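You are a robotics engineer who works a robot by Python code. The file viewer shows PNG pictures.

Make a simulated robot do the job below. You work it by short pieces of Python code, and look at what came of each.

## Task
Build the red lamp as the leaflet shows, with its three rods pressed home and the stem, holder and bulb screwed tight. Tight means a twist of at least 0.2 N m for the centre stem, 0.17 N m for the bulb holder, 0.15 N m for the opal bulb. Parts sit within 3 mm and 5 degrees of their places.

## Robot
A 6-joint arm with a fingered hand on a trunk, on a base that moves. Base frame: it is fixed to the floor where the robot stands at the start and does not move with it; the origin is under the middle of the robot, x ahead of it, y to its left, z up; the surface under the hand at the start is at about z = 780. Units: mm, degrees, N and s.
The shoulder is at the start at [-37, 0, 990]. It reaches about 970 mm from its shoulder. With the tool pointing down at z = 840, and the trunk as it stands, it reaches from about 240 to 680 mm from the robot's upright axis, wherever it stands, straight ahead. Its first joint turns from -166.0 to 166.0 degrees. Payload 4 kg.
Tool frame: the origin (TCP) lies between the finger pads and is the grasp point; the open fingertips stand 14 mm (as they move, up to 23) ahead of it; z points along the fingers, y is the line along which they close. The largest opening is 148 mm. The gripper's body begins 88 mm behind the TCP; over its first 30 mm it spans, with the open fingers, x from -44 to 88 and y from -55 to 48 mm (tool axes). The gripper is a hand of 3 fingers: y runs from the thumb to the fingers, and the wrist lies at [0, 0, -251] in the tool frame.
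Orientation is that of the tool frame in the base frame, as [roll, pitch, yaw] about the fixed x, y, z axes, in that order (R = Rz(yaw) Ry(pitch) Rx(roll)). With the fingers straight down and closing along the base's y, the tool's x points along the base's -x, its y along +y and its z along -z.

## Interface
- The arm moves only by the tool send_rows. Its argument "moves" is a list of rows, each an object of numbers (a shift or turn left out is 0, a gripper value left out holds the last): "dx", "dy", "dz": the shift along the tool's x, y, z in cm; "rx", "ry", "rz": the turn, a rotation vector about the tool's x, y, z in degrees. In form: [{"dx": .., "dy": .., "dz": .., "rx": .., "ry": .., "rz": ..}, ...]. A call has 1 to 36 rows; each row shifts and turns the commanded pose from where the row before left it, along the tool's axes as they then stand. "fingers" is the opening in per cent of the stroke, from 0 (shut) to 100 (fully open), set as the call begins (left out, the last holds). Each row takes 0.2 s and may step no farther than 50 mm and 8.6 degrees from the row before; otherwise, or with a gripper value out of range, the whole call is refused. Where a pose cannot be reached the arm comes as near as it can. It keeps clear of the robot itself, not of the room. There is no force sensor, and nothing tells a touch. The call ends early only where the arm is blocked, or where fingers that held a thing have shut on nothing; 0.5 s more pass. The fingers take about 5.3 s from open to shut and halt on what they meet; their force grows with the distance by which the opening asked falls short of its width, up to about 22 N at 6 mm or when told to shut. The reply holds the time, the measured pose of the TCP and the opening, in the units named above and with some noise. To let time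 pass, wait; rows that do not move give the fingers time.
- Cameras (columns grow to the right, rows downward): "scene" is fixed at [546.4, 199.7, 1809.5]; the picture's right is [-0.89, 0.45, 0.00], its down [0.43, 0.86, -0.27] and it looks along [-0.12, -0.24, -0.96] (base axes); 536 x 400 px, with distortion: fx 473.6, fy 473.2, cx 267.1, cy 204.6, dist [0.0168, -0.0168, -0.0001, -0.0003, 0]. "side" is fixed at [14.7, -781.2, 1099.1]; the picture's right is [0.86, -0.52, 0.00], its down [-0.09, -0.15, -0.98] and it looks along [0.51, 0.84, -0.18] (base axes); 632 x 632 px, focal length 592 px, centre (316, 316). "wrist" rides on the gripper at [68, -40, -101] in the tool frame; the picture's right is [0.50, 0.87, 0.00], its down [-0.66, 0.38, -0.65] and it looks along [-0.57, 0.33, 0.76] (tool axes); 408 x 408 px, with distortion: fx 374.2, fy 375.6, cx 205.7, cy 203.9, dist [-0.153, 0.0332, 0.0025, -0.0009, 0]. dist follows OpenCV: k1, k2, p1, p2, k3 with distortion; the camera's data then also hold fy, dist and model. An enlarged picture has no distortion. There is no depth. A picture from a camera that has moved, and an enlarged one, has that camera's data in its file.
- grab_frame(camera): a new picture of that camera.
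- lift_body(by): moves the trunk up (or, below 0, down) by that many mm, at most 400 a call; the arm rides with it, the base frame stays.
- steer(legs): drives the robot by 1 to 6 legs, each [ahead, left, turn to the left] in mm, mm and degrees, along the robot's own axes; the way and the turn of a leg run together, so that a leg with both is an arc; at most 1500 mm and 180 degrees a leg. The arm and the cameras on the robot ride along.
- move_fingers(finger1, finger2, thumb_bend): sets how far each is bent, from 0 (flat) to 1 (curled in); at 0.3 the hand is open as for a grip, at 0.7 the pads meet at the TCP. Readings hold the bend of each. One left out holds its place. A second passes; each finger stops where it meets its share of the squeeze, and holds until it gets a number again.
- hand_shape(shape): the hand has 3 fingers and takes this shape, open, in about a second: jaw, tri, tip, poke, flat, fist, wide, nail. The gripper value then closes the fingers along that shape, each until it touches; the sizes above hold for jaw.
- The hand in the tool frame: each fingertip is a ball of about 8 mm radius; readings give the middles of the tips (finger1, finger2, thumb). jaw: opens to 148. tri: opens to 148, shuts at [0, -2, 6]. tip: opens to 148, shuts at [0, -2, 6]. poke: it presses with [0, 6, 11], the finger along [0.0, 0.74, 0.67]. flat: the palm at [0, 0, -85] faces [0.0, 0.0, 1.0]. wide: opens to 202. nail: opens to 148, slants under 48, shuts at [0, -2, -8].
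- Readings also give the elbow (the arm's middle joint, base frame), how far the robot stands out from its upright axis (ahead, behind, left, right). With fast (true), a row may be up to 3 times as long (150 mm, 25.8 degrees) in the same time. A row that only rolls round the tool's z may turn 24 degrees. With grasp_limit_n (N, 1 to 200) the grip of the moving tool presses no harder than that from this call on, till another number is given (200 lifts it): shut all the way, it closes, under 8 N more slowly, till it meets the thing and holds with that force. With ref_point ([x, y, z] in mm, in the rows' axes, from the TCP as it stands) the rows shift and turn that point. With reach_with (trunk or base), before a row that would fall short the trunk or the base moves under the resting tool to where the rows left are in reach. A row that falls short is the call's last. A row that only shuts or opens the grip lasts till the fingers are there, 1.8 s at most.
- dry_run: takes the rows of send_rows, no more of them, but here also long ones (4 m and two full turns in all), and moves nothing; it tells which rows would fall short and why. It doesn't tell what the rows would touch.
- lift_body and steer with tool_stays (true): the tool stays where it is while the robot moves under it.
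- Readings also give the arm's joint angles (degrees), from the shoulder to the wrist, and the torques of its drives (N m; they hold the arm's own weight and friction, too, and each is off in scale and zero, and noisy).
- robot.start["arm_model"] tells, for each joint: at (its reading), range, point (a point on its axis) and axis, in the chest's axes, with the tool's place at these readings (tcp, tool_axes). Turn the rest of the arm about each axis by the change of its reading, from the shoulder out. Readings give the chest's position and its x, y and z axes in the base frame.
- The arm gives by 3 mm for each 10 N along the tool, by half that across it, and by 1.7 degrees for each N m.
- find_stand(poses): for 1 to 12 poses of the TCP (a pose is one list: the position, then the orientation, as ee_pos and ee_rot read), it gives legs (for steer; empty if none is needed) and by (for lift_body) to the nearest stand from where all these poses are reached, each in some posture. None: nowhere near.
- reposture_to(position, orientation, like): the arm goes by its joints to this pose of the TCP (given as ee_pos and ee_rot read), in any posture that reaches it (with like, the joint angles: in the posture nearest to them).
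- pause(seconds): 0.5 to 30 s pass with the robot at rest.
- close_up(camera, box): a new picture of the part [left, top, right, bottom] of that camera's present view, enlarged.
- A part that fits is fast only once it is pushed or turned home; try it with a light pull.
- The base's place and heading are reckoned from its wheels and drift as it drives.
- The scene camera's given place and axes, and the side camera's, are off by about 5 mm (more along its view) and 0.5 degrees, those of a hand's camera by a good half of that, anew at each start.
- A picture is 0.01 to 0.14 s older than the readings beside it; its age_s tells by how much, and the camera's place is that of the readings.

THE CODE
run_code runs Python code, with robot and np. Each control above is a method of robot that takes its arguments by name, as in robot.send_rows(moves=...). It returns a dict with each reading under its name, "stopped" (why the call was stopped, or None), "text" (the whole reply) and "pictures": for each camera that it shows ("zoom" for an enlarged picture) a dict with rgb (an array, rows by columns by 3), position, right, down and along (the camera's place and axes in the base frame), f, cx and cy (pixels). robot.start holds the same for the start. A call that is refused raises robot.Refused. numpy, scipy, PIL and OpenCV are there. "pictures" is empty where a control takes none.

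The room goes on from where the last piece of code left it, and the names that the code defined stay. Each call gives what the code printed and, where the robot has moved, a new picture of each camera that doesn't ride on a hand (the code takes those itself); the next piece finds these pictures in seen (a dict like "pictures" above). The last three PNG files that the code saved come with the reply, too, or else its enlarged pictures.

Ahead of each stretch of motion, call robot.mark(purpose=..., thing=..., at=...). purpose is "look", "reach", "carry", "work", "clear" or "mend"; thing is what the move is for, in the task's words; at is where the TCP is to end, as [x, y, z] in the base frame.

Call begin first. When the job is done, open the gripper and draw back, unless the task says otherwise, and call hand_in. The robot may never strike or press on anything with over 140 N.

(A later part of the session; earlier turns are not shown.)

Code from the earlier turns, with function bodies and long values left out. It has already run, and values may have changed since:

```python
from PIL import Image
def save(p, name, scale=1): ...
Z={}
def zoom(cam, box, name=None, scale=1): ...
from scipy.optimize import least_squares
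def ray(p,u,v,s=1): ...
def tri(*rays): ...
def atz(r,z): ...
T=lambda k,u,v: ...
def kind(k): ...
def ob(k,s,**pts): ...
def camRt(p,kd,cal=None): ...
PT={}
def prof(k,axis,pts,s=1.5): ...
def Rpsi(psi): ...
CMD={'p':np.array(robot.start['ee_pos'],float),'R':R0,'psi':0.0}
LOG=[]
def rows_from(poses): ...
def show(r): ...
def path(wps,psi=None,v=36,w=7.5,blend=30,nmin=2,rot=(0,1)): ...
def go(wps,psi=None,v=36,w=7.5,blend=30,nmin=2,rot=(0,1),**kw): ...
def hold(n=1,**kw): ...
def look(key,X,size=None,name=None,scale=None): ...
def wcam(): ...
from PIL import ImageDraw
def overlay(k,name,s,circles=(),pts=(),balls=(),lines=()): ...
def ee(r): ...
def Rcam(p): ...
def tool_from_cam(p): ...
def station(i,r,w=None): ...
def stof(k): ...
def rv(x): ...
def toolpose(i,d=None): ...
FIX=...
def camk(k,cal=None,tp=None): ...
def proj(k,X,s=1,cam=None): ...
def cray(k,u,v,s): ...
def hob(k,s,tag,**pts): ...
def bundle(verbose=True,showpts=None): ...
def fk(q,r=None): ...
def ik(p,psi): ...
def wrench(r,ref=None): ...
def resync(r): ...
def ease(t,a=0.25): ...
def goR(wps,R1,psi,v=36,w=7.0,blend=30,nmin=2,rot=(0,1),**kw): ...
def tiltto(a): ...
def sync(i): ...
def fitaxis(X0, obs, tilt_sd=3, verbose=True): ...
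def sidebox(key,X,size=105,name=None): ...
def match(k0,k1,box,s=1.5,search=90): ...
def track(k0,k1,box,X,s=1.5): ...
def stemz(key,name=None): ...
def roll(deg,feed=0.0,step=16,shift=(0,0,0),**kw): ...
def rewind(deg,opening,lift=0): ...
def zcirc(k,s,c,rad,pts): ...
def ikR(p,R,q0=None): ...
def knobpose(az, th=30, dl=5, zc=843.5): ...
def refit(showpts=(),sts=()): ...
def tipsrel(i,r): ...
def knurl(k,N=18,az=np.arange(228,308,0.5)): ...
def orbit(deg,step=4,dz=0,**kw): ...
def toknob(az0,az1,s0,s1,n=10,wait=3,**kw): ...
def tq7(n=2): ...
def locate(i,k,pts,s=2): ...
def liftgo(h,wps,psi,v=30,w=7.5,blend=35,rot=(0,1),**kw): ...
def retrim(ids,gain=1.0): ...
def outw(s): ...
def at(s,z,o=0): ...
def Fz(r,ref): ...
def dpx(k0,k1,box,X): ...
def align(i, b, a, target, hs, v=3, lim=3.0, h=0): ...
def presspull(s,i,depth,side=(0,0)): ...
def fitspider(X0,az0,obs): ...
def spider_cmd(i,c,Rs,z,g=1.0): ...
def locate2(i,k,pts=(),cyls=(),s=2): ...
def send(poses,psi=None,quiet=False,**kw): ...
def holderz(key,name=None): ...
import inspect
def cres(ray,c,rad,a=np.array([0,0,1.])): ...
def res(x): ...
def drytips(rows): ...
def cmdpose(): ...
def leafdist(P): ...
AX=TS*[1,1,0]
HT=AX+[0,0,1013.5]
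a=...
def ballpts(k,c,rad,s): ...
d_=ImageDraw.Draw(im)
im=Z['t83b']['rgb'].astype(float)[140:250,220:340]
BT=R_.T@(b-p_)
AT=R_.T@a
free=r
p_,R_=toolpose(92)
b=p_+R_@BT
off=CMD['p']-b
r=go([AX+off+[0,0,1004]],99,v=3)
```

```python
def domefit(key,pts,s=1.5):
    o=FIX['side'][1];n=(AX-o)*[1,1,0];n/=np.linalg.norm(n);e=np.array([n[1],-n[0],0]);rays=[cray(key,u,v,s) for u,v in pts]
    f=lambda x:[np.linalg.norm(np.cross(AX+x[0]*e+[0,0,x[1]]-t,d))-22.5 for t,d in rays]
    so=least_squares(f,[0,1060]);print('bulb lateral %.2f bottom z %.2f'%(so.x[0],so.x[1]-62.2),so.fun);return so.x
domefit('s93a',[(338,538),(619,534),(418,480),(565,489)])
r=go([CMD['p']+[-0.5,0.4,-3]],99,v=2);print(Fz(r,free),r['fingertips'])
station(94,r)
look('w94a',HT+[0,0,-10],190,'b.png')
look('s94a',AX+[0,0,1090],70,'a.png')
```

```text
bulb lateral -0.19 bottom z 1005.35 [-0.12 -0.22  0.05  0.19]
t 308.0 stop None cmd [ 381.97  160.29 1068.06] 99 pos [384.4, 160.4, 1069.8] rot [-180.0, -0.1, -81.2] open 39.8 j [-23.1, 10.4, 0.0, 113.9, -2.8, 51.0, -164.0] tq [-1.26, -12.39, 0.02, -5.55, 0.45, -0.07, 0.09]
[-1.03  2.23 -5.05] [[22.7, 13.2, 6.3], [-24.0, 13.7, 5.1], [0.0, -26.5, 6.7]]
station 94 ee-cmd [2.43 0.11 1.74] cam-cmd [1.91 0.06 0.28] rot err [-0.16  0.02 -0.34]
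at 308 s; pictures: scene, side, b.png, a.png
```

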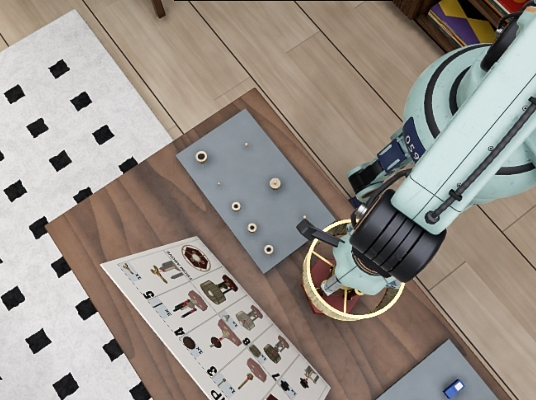

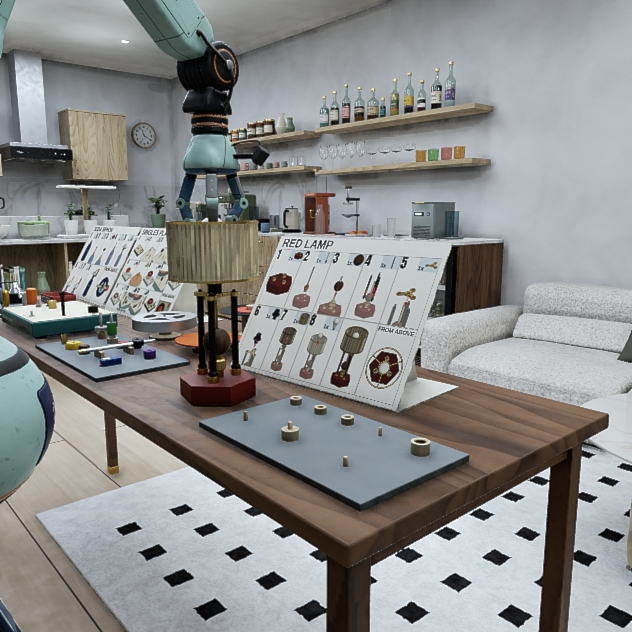

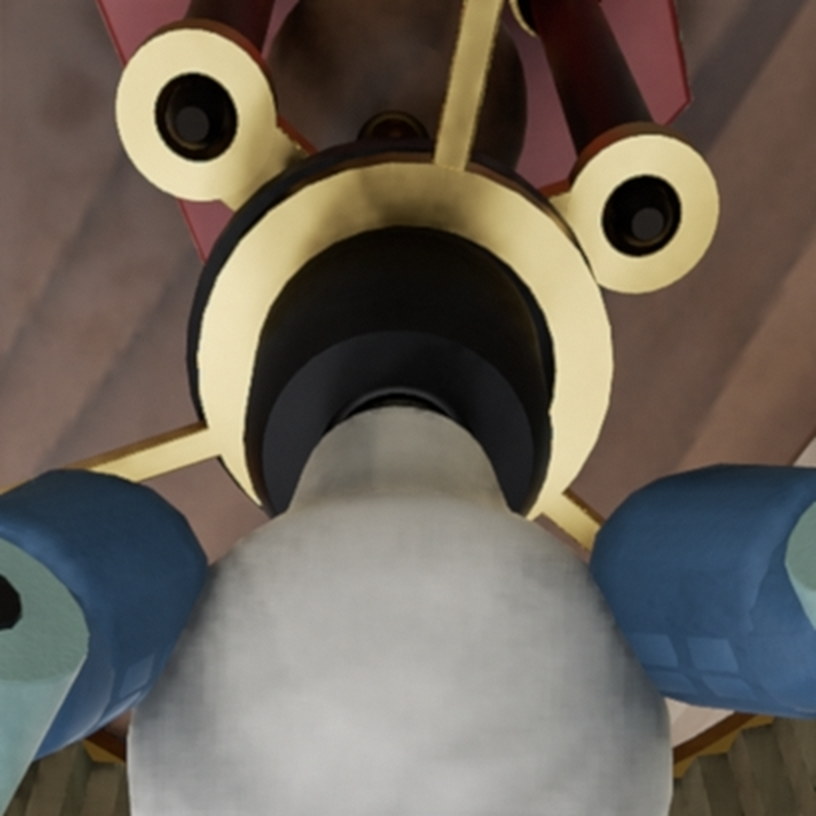

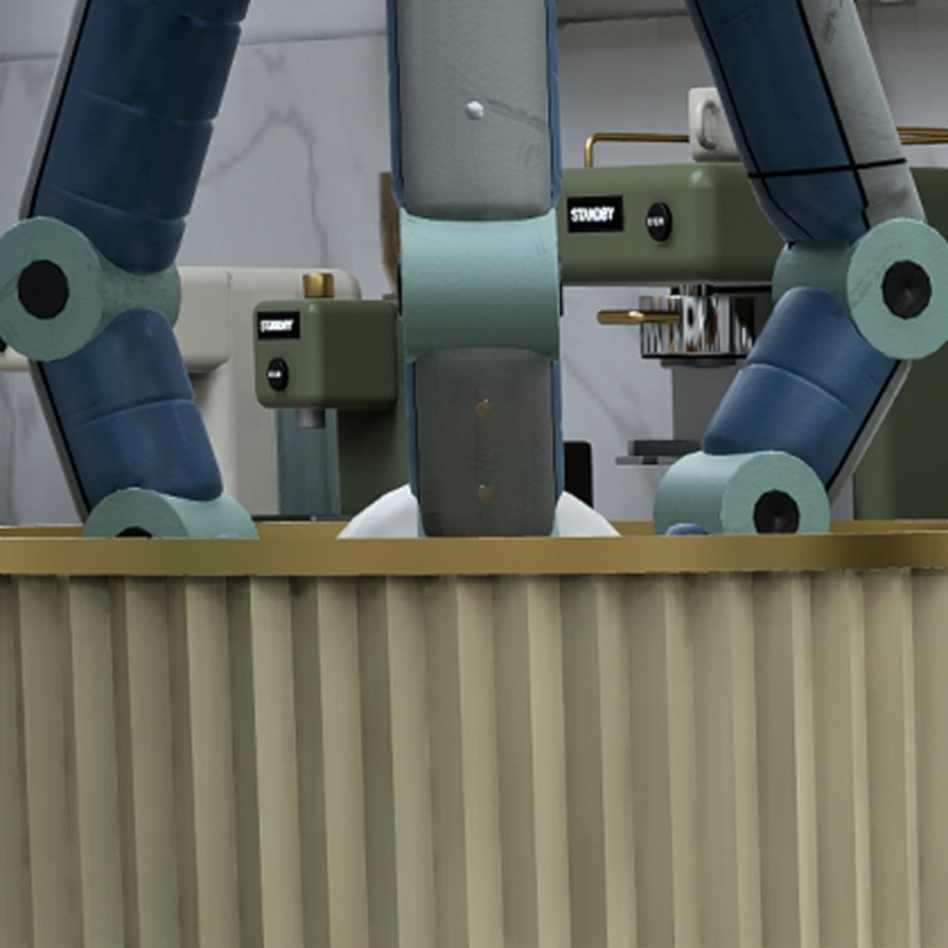

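```python
robot.mark(purpose='work',thing='opal bulb',at=[382.3,160.3,1063.0])
r=roll(329,feed=0.6,step=16);print(Fz(r,free),r['fingertips'])
station(95,r)
look('w95a',HT+[0,0,-10],190,'b.png')
look('s95a',AX+[0,0,1090],70,'a.png')
```

```text
t 312.8 stop None cmd [ 381.97  160.29 1067.46] -230 pos [383.5, 159.7, 1066.9] rot [-179.9, -0.2, -50.3] open 39.0 j [-22.9, 10.4, 0.0, 114.2, -2.7, 50.4, 164.9] tq [-0.14, -13.9, -0.49, -6.95, 0.2, 0.22, 0.01]
[-1.22  0.42 -0.03] [[22.7, 13.2, 6.3], [-24.0, 13.7, 5.1], [0.0, -26.5, 6.7]]
station 95 ee-cmd [ 1.53 -0.59 -0.56] cam-cmd [ 0.89  0.38 -0.76] rot err [ 0.05 -0.09 -0.42]
at 313 s; pictures: scene, side, b.png, a.png
```

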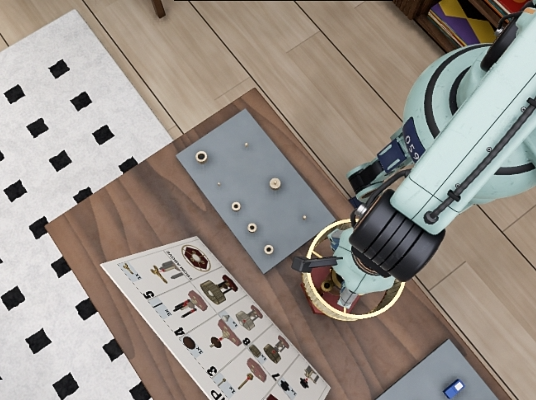

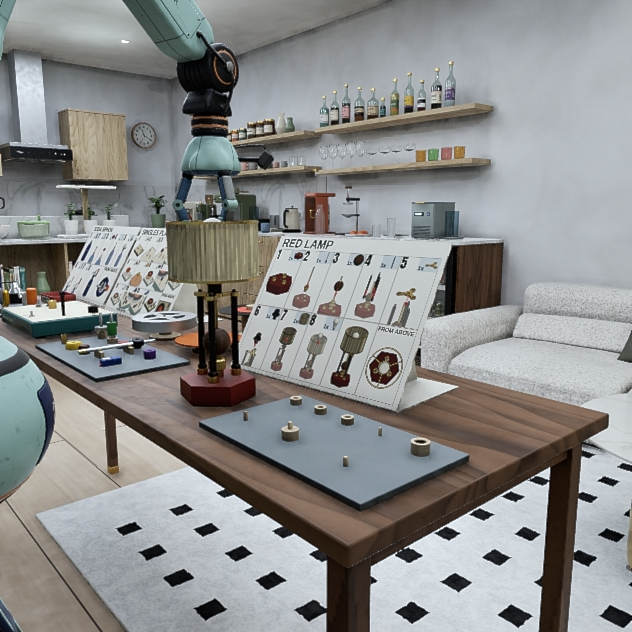

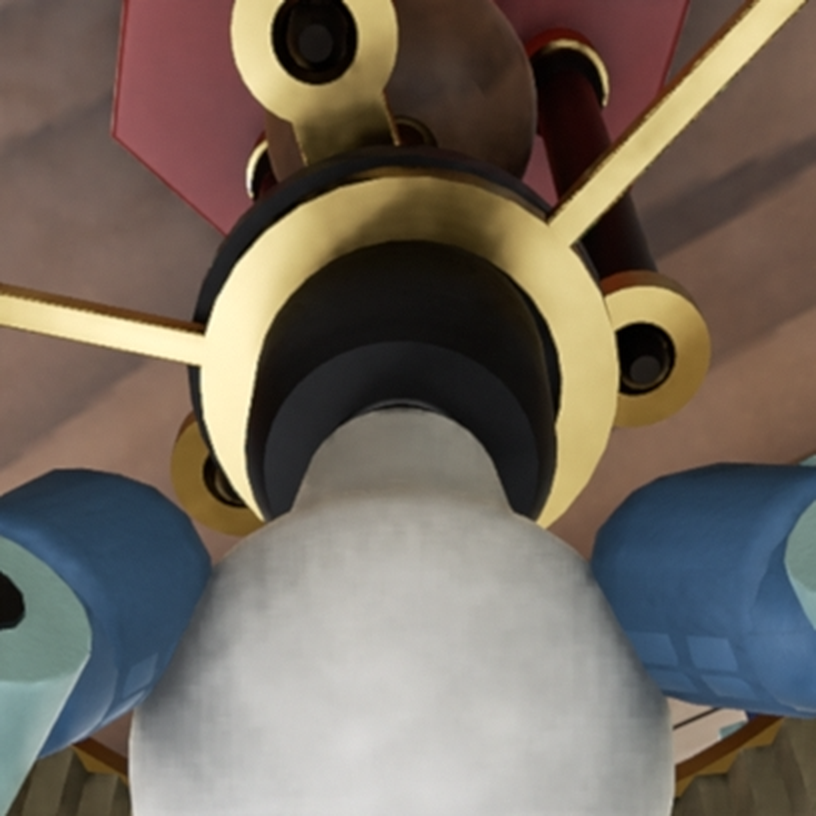

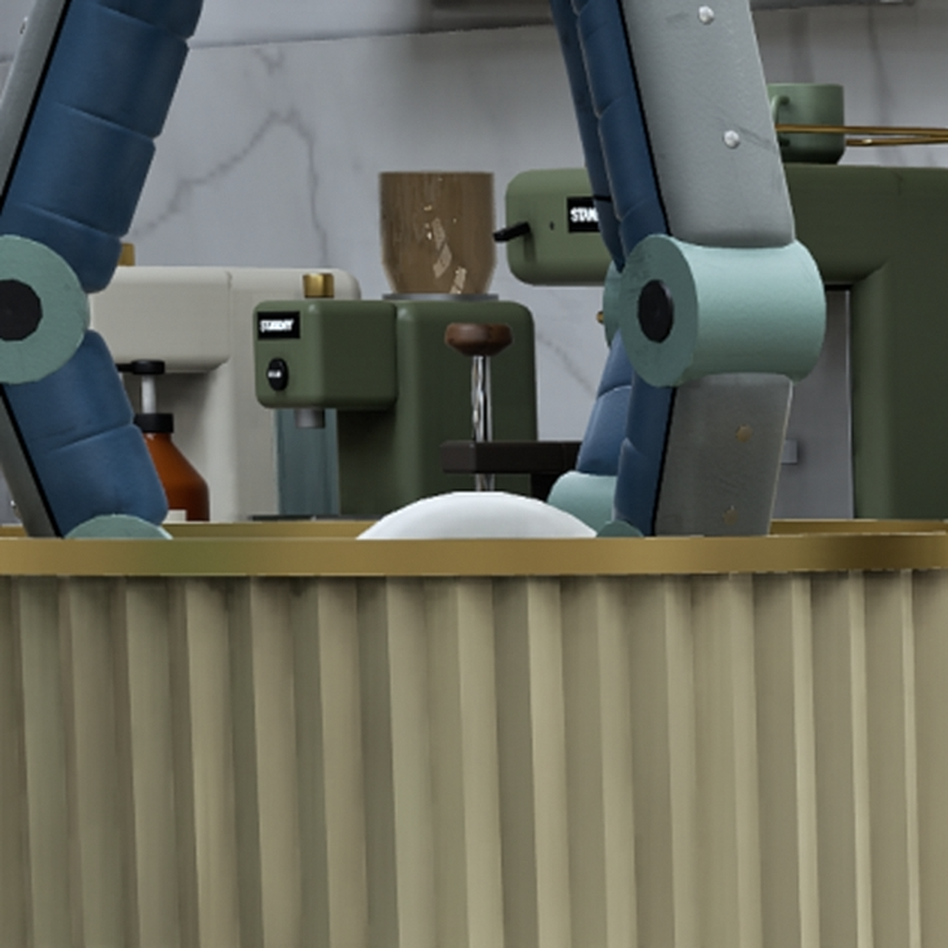

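```python
domefit('s95a',[(357,539),(597,535),(478,490),(420,499),(540,501)])
r=rewind(330,28,lift=2);free=r
look('s96a',AX+[0,0,1090],115,'c.png')
r=hold(1,fingers=0,grasp_limit_n=8);print(r['fingertips'])
r=roll(330,feed=2.5,step=20);print(Fz(r,free),r['fingertips'])
station(97,r)
look('w97a',HT+[0,0,-10],190,'b.png')
look('s97a',AX+[0,0,1090],70,'a.png')
```

```text
bulb lateral -0.41 bottom z 1002.83 [-0.23 -0.2   0.12  0.15  0.06]
t 317.4 stop None cmd [ 381.97  160.29 1069.46] 100 pos [381.8, 161.0, 1069.0] rot [-180.0, -0.1, -80.0] open 56.5 j [-23.1, 10.3, 0.0, 114.0, -2.8, 50.9, -165.3] tq [-0.57, -13.41, 0.11, -7.02, 0.11, -0.02, 0.02]
t 319.1 stop None cmd [ 381.97  160.29 1069.46] 100 pos [381.4, 160.8, 1068.5] rot [-179.9, 0.0, -80.2] open 40.4 j [-23.0, 10.2, 0.0, 114.2, -2.7, 50.7, -165.1] tq [0.64, -16.23, -0.49, -8.06, -0.17, 0.04, -0.02]
[[24.2, 13.7, 6.2], [-23.0, 13.3, 5.9], [-0.3, -28.1, 5.7]]
t 323.6 stop None cmd [ 381.97  160.29 1066.96] -230 pos [380.9, 160.7, 1066.0] rot [-179.8, 0.3, -49.9] open 39.9 j [-22.8, 10.4, 0.0, 114.4, -2.3, 50.4, 164.1] tq [0.74, -18.28, 0.03, -9.27, -0.07, -0.09, 0.05]
[ 0.56 -1.35  9.21] [[24.2, 13.7, 6.2], [-24.2, 12.8, 5.1], [0.0, -28.8, 4.7]]
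station 97 ee-cmd [-1.07  0.41 -0.96] cam-cmd [-1.16 -0.36 -1.58] rot err [0.19 0.15 0.03]
at 324 s; pictures: scene, side, c.png, b.png, a.png
```

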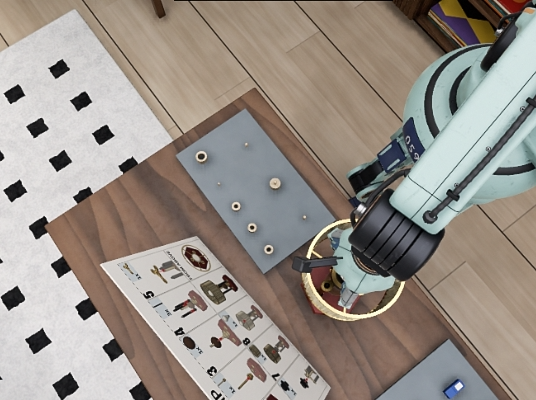

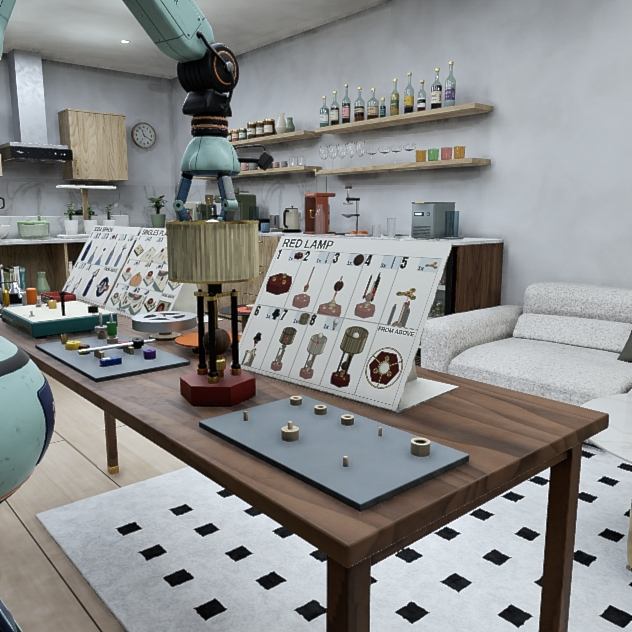

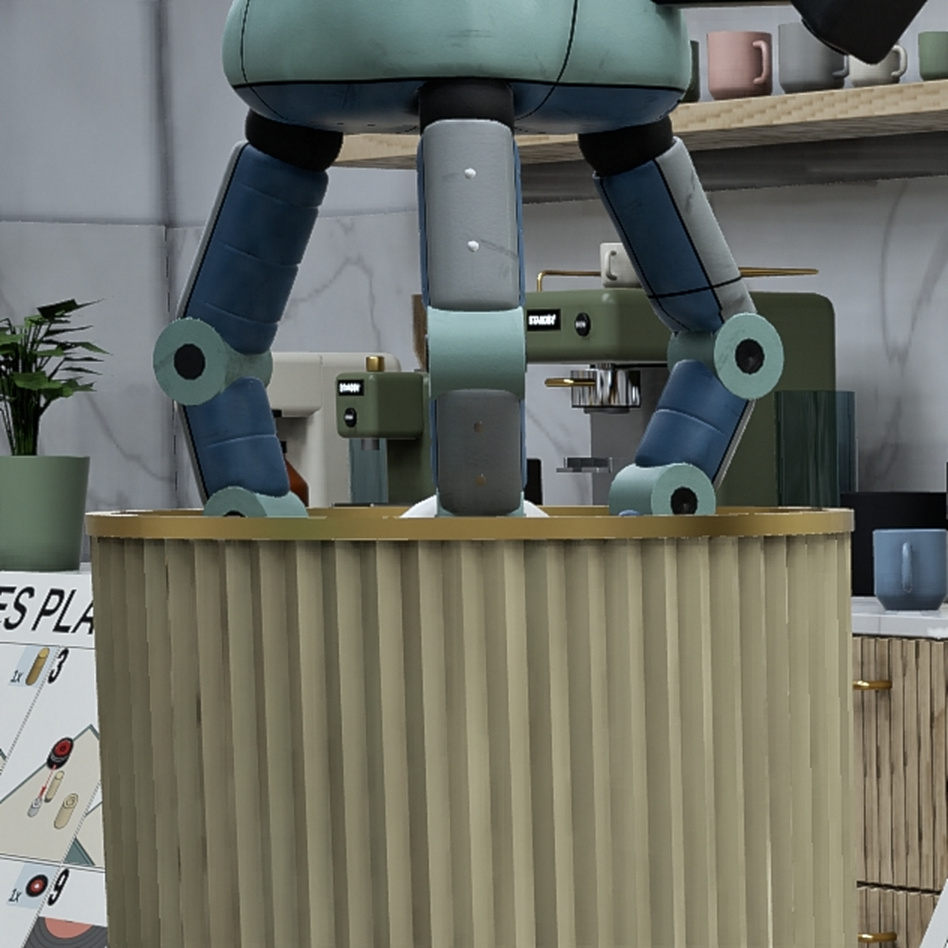

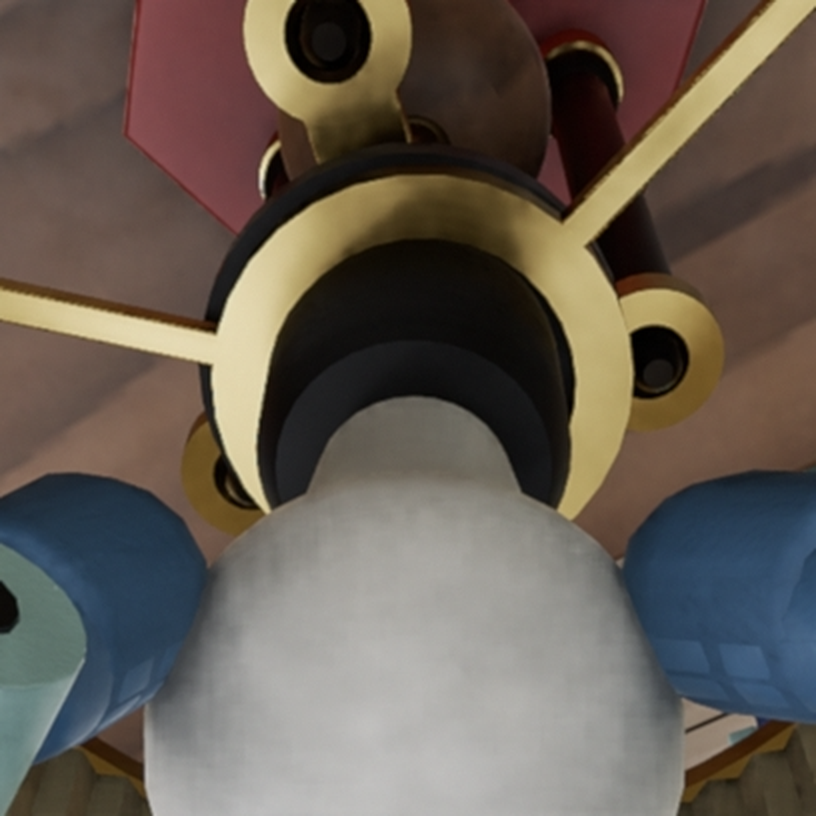

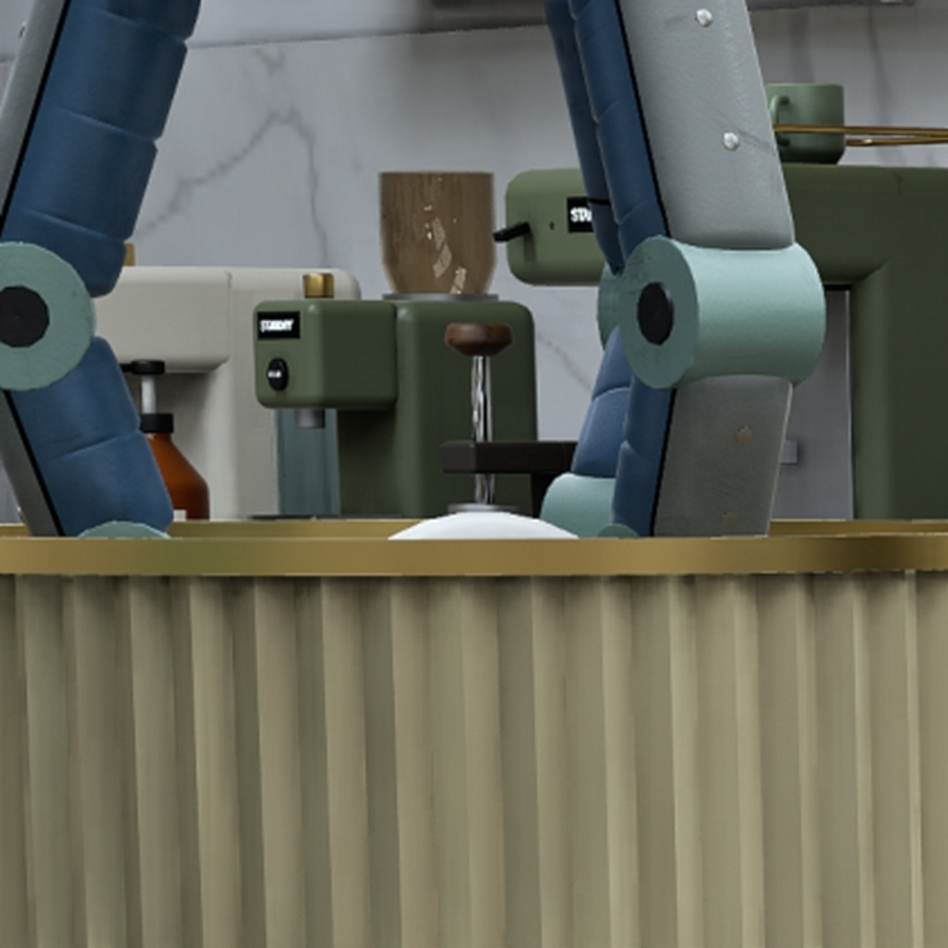

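```python
domefit('s97a',[(388,539),(578,537),(483,512)])
look('s97b',AX+[0,0,1000],105,'a.png')
look('s97c',AX+[0,0,815],105,'b.png')
overlay('s97b','a.png',1.5,pts=[PT['pinA'],PT['pinB'],PT['pinC']])
overlay('s97c','b.png',1.5,pts=[PT['sockA'],PT['sockB'],PT['sockC']])
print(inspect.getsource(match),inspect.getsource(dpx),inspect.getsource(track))
print([k for k in Z if k[0]=='s' and 0<proj(k,AX+[0,0,785])[1]<632 and 0<proj(k,AX+[0,0,785])[0]<632])
```

```text
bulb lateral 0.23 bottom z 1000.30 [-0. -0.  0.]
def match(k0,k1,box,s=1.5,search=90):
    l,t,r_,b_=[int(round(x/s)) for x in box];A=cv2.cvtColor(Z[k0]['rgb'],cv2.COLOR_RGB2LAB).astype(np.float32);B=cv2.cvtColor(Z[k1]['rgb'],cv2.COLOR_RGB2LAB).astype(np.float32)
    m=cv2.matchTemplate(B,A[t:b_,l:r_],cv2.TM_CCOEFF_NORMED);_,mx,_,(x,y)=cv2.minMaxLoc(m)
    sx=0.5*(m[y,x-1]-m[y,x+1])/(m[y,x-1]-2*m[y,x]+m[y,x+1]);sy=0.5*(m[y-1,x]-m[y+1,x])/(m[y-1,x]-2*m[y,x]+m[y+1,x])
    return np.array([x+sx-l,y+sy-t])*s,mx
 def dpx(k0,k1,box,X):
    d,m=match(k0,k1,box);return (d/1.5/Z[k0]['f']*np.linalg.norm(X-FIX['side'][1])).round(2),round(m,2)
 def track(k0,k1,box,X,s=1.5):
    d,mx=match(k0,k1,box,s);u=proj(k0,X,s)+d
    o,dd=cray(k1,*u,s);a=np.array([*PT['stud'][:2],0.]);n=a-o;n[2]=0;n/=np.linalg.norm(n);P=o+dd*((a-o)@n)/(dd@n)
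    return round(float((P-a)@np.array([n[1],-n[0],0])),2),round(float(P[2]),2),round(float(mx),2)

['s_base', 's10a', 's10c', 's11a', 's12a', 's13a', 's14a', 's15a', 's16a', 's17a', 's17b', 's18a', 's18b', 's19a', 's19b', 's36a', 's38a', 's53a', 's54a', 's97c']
at 324 s; pictures: a.png, b.png
```

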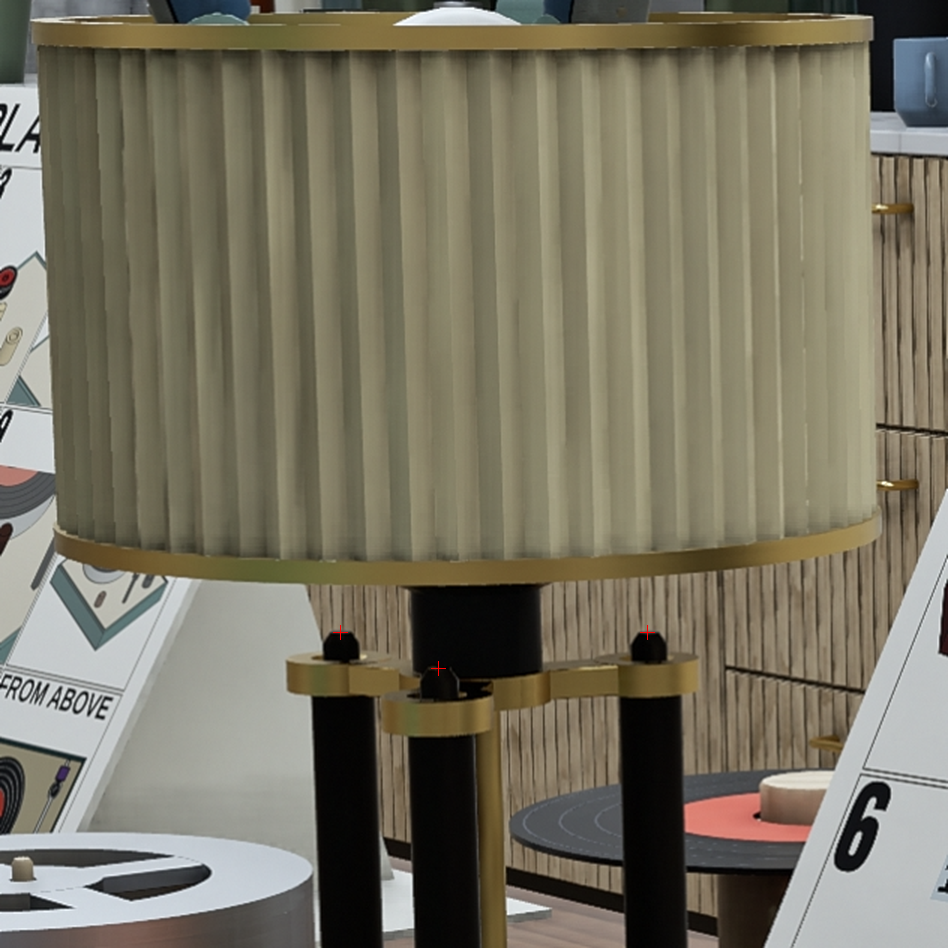

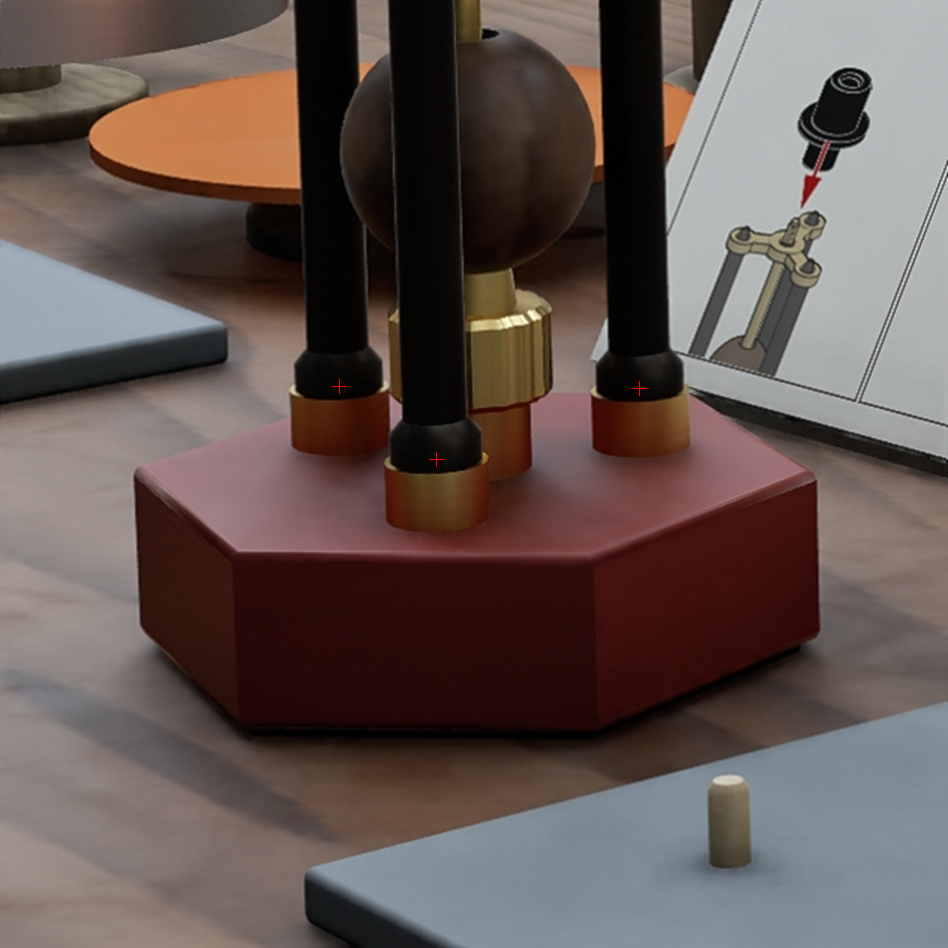

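```python
r=rewind(330,28,lift=1);free=r
r=hold(1,fingers=0,grasp_limit_n=8);print(r['fingertips'],Fz(r,free))
r=roll(330,feed=2.6,step=20,shift=(0,0,-1));print(Fz(r,free),r['fingertips'])
station(98,r)
look('w98a',HT+[0,0,-10],190,'b.png')
look('s98a',AX+[0,0,1090],70,'a.png')
```

```text
t 328.8 stop None cmd [ 381.97  160.29 1067.96] 100 pos [383.0, 160.0, 1066.7] rot [-179.9, 0.2, -80.0] open 57.0 j [-22.9, 10.4, 0.0, 114.1, -2.4, 50.5, -165.6] tq [-0.16, -14.28, -0.34, -6.99, 0.06, -0.12, 0.1]
t 330.2 stop None cmd [ 381.97  160.29 1067.96] 100 pos [382.7, 159.8, 1066.2] rot [-179.9, 0.2, -80.0] open 42.9 j [-22.9, 10.4, 0.0, 114.2, -2.4, 50.4, -165.6] tq [-0.49, -14.69, -0.39, -7.69, 0.04, -0.33, 0.05]
[[24.4, 14.4, 6.0], [-23.6, 14.4, 5.0], [-0.2, -27.8, 5.3]] [0.76 0.41 0.99]
t 334.2 stop None cmd [ 381.97  160.29 1064.36] -230 pos [381.6, 160.5, 1064.1] rot [179.9, 0.1, -50.2] open 41.9 j [-22.8, 10.7, 0.0, 114.3, -2.5, 50.2, 164.5] tq [-0.55, -14.26, -0.44, -7.3, -0.04, -0.23, 0.04]
[ 0.54 -0.01  0.16] [[24.4, 14.4, 6.0], [-23.6, 14.4, 5.0], [-0.2, -27.8, 5.3]]
station 98 ee-cmd [-0.37  0.21 -0.26] cam-cmd [ 0.93  0.36 -1.41] rot err [ 0.2   0.05 -0.2 ]
at 334 s; pictures: scene, side, b.png, a.png
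```

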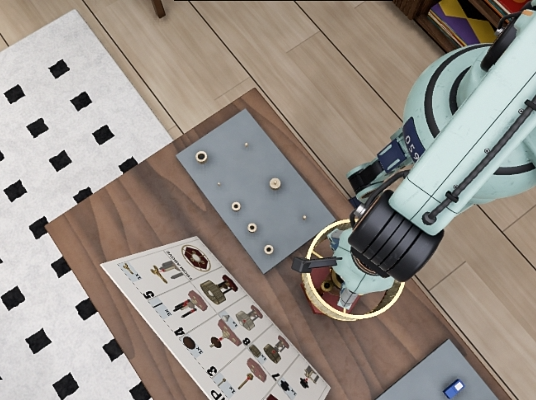

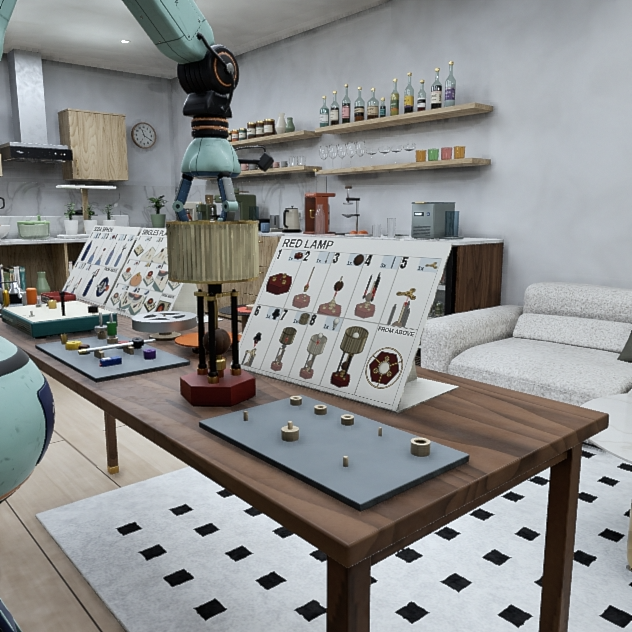

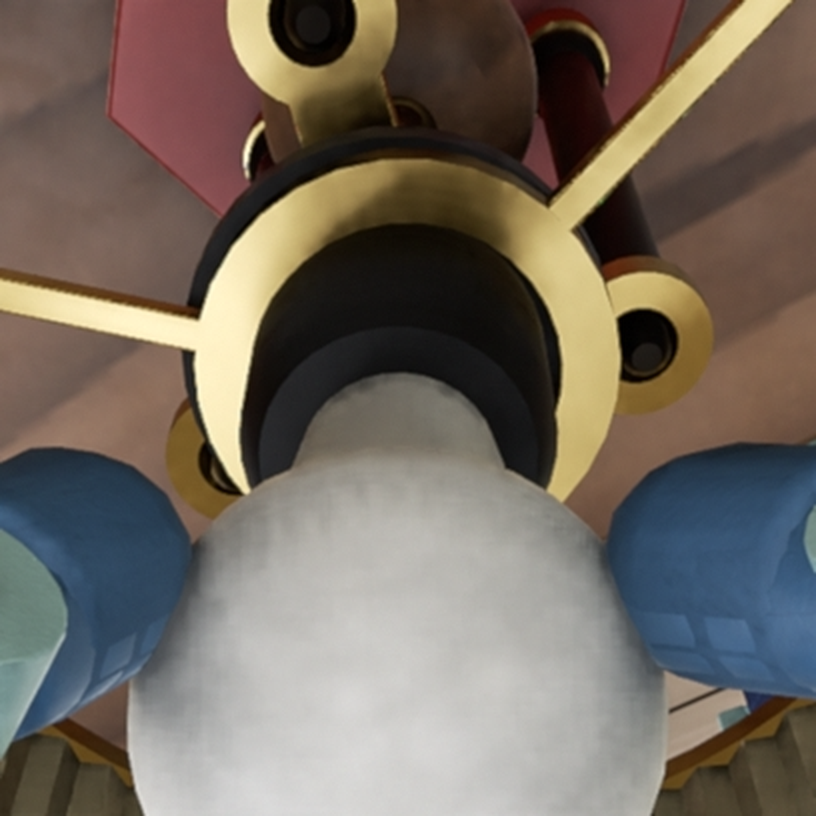

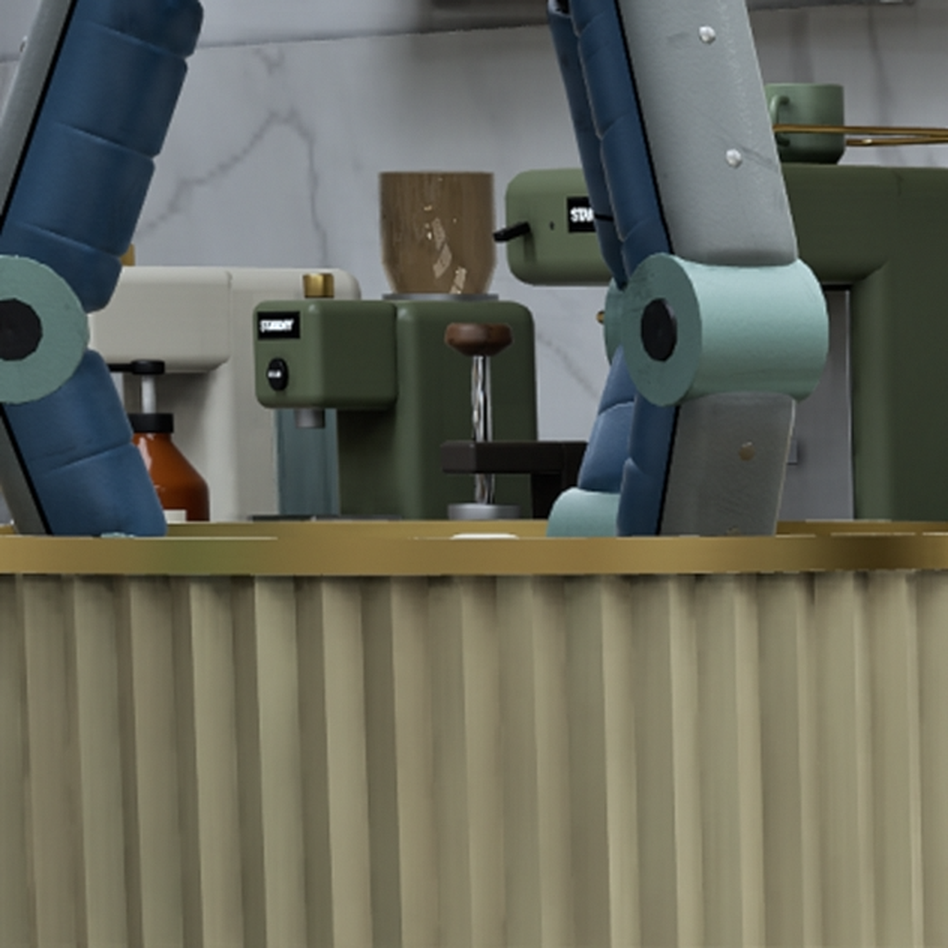

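```python
r=rewind(210,28);free=r
r=hold(1,fingers=0,grasp_limit_n=10);print(r['fingertips'],Fz(r,free))
tot=0
for d in (56,16,12,10,10,10,10,10,10):
    r=roll(d,feed=d*2.8/360+(0.6 if tot==0 else 0),step=8);tot+=d
    if r['joint torques'][6]>0.15: break
print(tot,Fz(r,free),r['fingertips'])
tq7(2)
station(99,r)
look('w99a',HT+[0,0,-10],190,'b.png')
look('s99a',AX+[0,0,1090],70,'a.png')
```

```text
t 337.4 stop None cmd [ 381.97  160.29 1064.36] -20 pos [381.5, 160.6, 1063.9] rot [179.9, 0.1, 160.3] open 58.0 j [-23.0, 10.6, 0.0, 114.5, -2.7, 49.9, -45.7] tq [-0.27, -13.56, -0.17, -6.82, -0.02, -0.12, 0.05]
t 339.5 stop None cmd [ 381.97  160.29 1064.36] -20 pos [383.4, 161.1, 1062.9] rot [-180.0, 0.1, 160.0] open 41.0 j [-23.0, 10.7, 0.0, 114.5, -2.7, 50.0, -45.4] tq [-0.62, -16.29, -0.23, -8.62, -0.07, -0.18, 0.05]
[[24.6, 13.1, 5.9], [-24.2, 13.4, 5.3], [-0.3, -28.2, 4.8]] [0.22 0.01 6.13]
t 341.2 stop None cmd [ 381.97  160.29 1063.33] -76 pos [382.9, 160.4, 1065.6] rot [179.9, -0.2, 104.0] open 41.0 j [-22.8, 10.6, 0.0, 114.6, -2.6, 49.8, 10.4] tq [-0.25, -17.25, -0.16, -8.22, -0.25, 0.02, 0.06]
t 342.0 stop None cmd [ 381.97  160.29 1063.2 ] -92 pos [382.7, 160.2, 1065.4] rot [-179.9, -0.1, 88.2] open 41.4 j [-22.7, 10.7, 0.0, 114.6, -2.5, 49.9, 26.1] tq [0.14, -17.32, -0.15, -8.03, -0.13, 0.09, 0.11]
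t 343.5 stop None cmd [ 381.97  160.29 1063.11] -104 pos [382.6, 160.9, 1062.5] rot [-179.8, 0.0, 76.3] open 41.4 j [-22.8, 10.8, 0.0, 114.4, -2.4, 50.0, 38.0] tq [-0.04, -17.49, -0.52, -9.68, 0.28, -0.08, 0.24]
84 [-0.5   0.9   9.69] [[24.3, 12.2, 5.4], [-23.1, 14.0, 4.9], [-0.3, -28.2, 4.8]]
  tq mean [ -0.1  -17.72  -0.4   -9.64   0.23  -0.1    0.24] j7 [0.24 0.26 0.21]
station 99 ee-cmd [ 0.63  0.61 -0.61] cam-cmd [ 0.24 -0.71 -1.08] rot err [0.08 0.17 0.29]
at 344 s; pictures: scene, side, b.png, a.png
```

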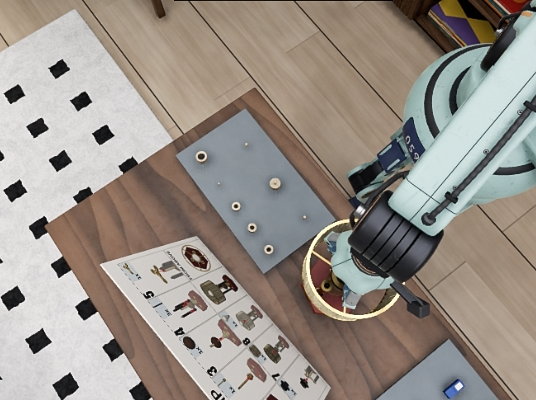

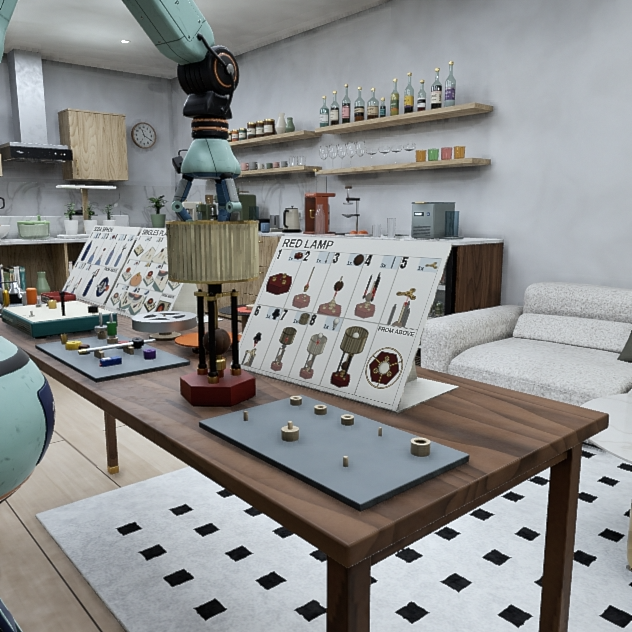

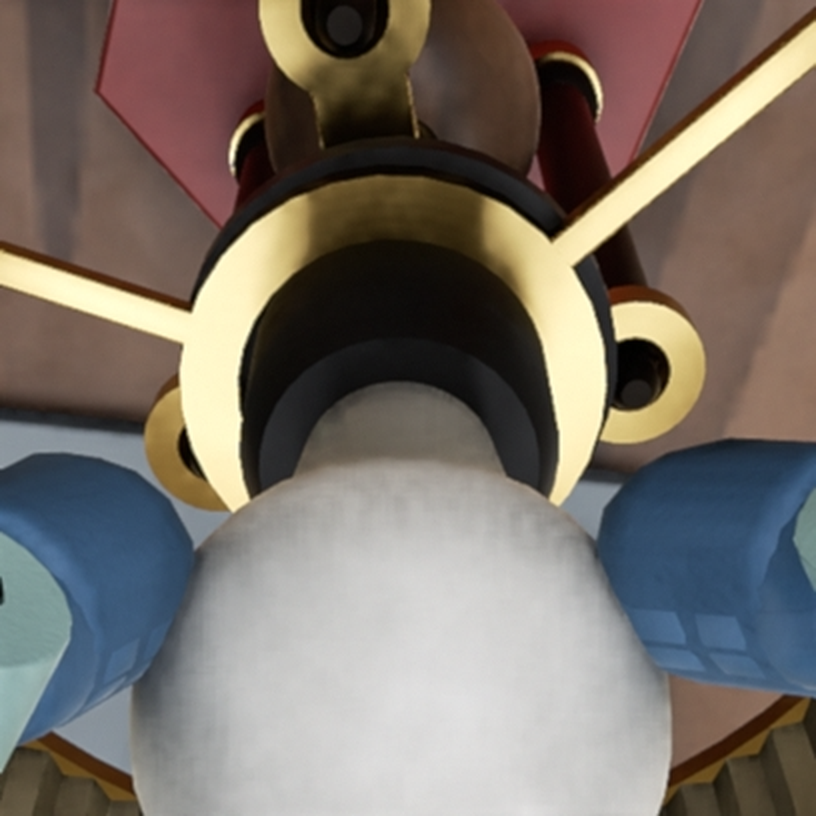

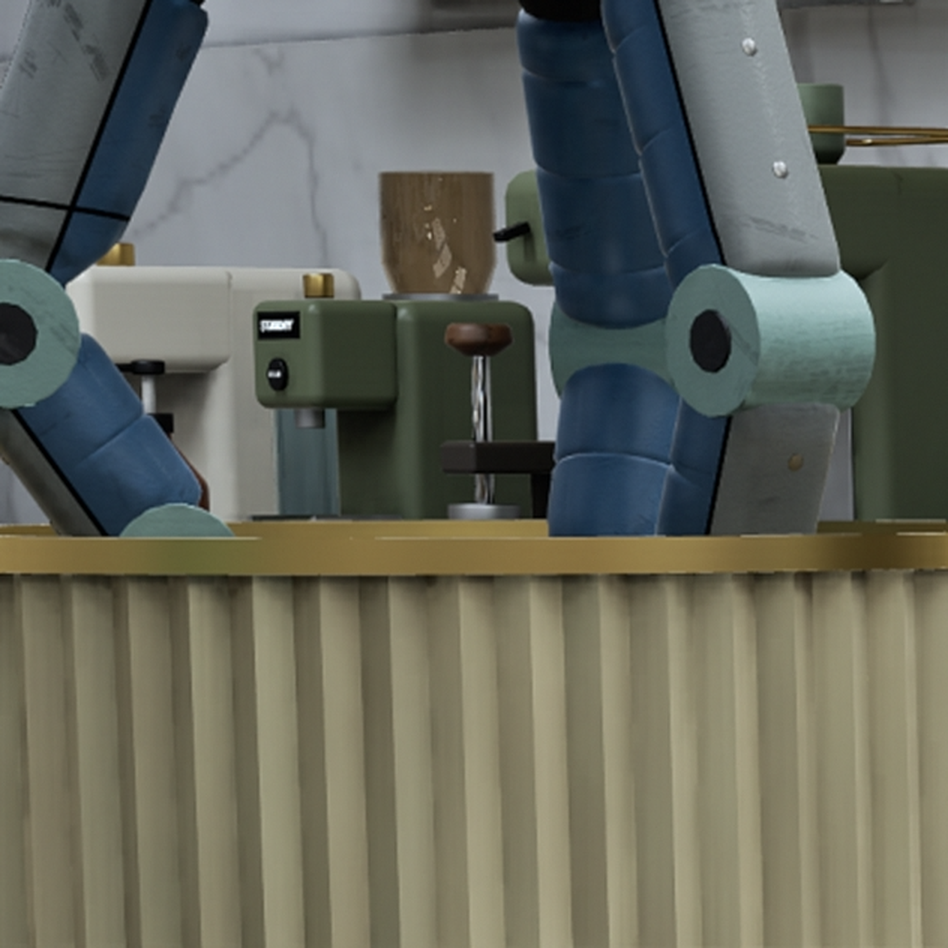

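```python
r=roll(5,feed=1.8,step=4);print(Fz(r,free),r['fingertips'])
tq7(2)
```

```text
t 345.9 stop None cmd [ 381.97  160.29 1061.31] -109 pos [381.9, 160.6, 1062.2] rot [180.0, -0.3, 71.7] open 40.6 j [-22.8, 10.8, 0.0, 114.7, -2.4, 49.6, 42.5] tq [0.63, -14.45, -0.2, -6.58, -0.06, 0.43, 0.26]
[-1.76 -1.46  2.48] [[22.5, 12.8, 6.7], [-23.4, 13.3, 5.5], [0.1, -26.9, 5.4]]
  tq mean [  0.51 -14.65  -0.28  -6.47  -0.13   0.42   0.24] j7 [0.26 0.23 0.24]
at 347 s; pictures: scene, side
```

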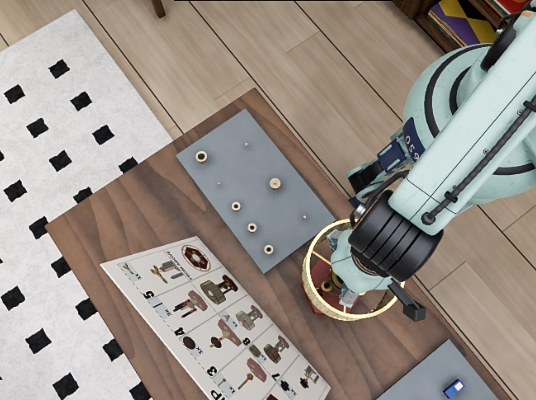

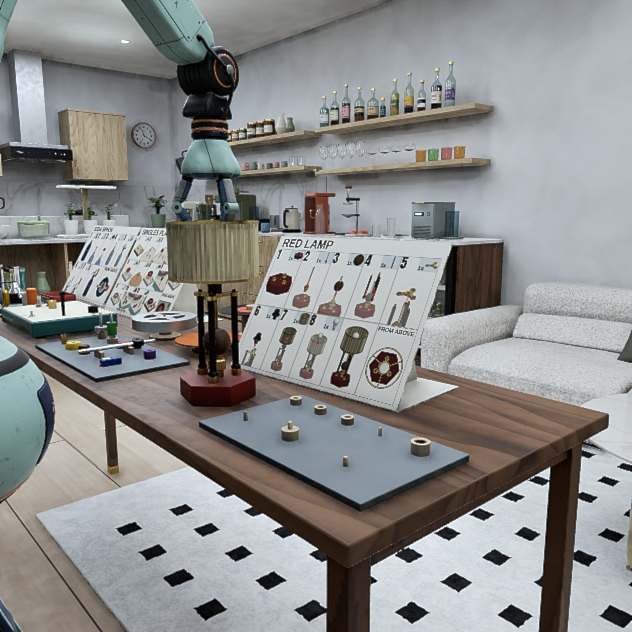

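```python
r=roll(6,feed=0.05,step=3,fingers=0,grasp_limit_n=13);print(Fz(r,free),r['fingertips'])
tq7(2)
print('j7 zero',np.mean([l[2]['joint torques'][6] for l in LOG if abs(l[2]['joint torques'][6]-0.04)<0.12]))
station(100,r)
look('w100a',HT+[0,0,-10],190,'b.png')
```

```text
t 347.6 stop None cmd [ 381.97  160.29 1061.26] -115 pos [382.4, 161.1, 1061.2] rot [-179.9, 0.1, 65.7] open 41.5 j [-22.9, 11.0, 0.0, 114.5, -2.6, 49.8, 48.8] tq [0.39, -16.15, -0.32, -7.45, 0.2, 0.04, 0.31]
[-1.03  0.15  4.66] [[23.0, 11.5, 5.7], [-23.0, 14.0, 5.3], [0.1, -26.9, 5.4]]
  tq mean [  0.17 -16.08  -0.26  -7.52   0.16   0.09   0.3 ] j7 [0.31 0.29 0.3 ]
j7 zero 0.036397058823529414
station 100 ee-cmd [ 0.43  0.81 -0.06] cam-cmd [ 2.03  0.36 -0.56] rot err [0.07 0.08 0.62]
at 349 s; pictures: scene, side, b.png
```

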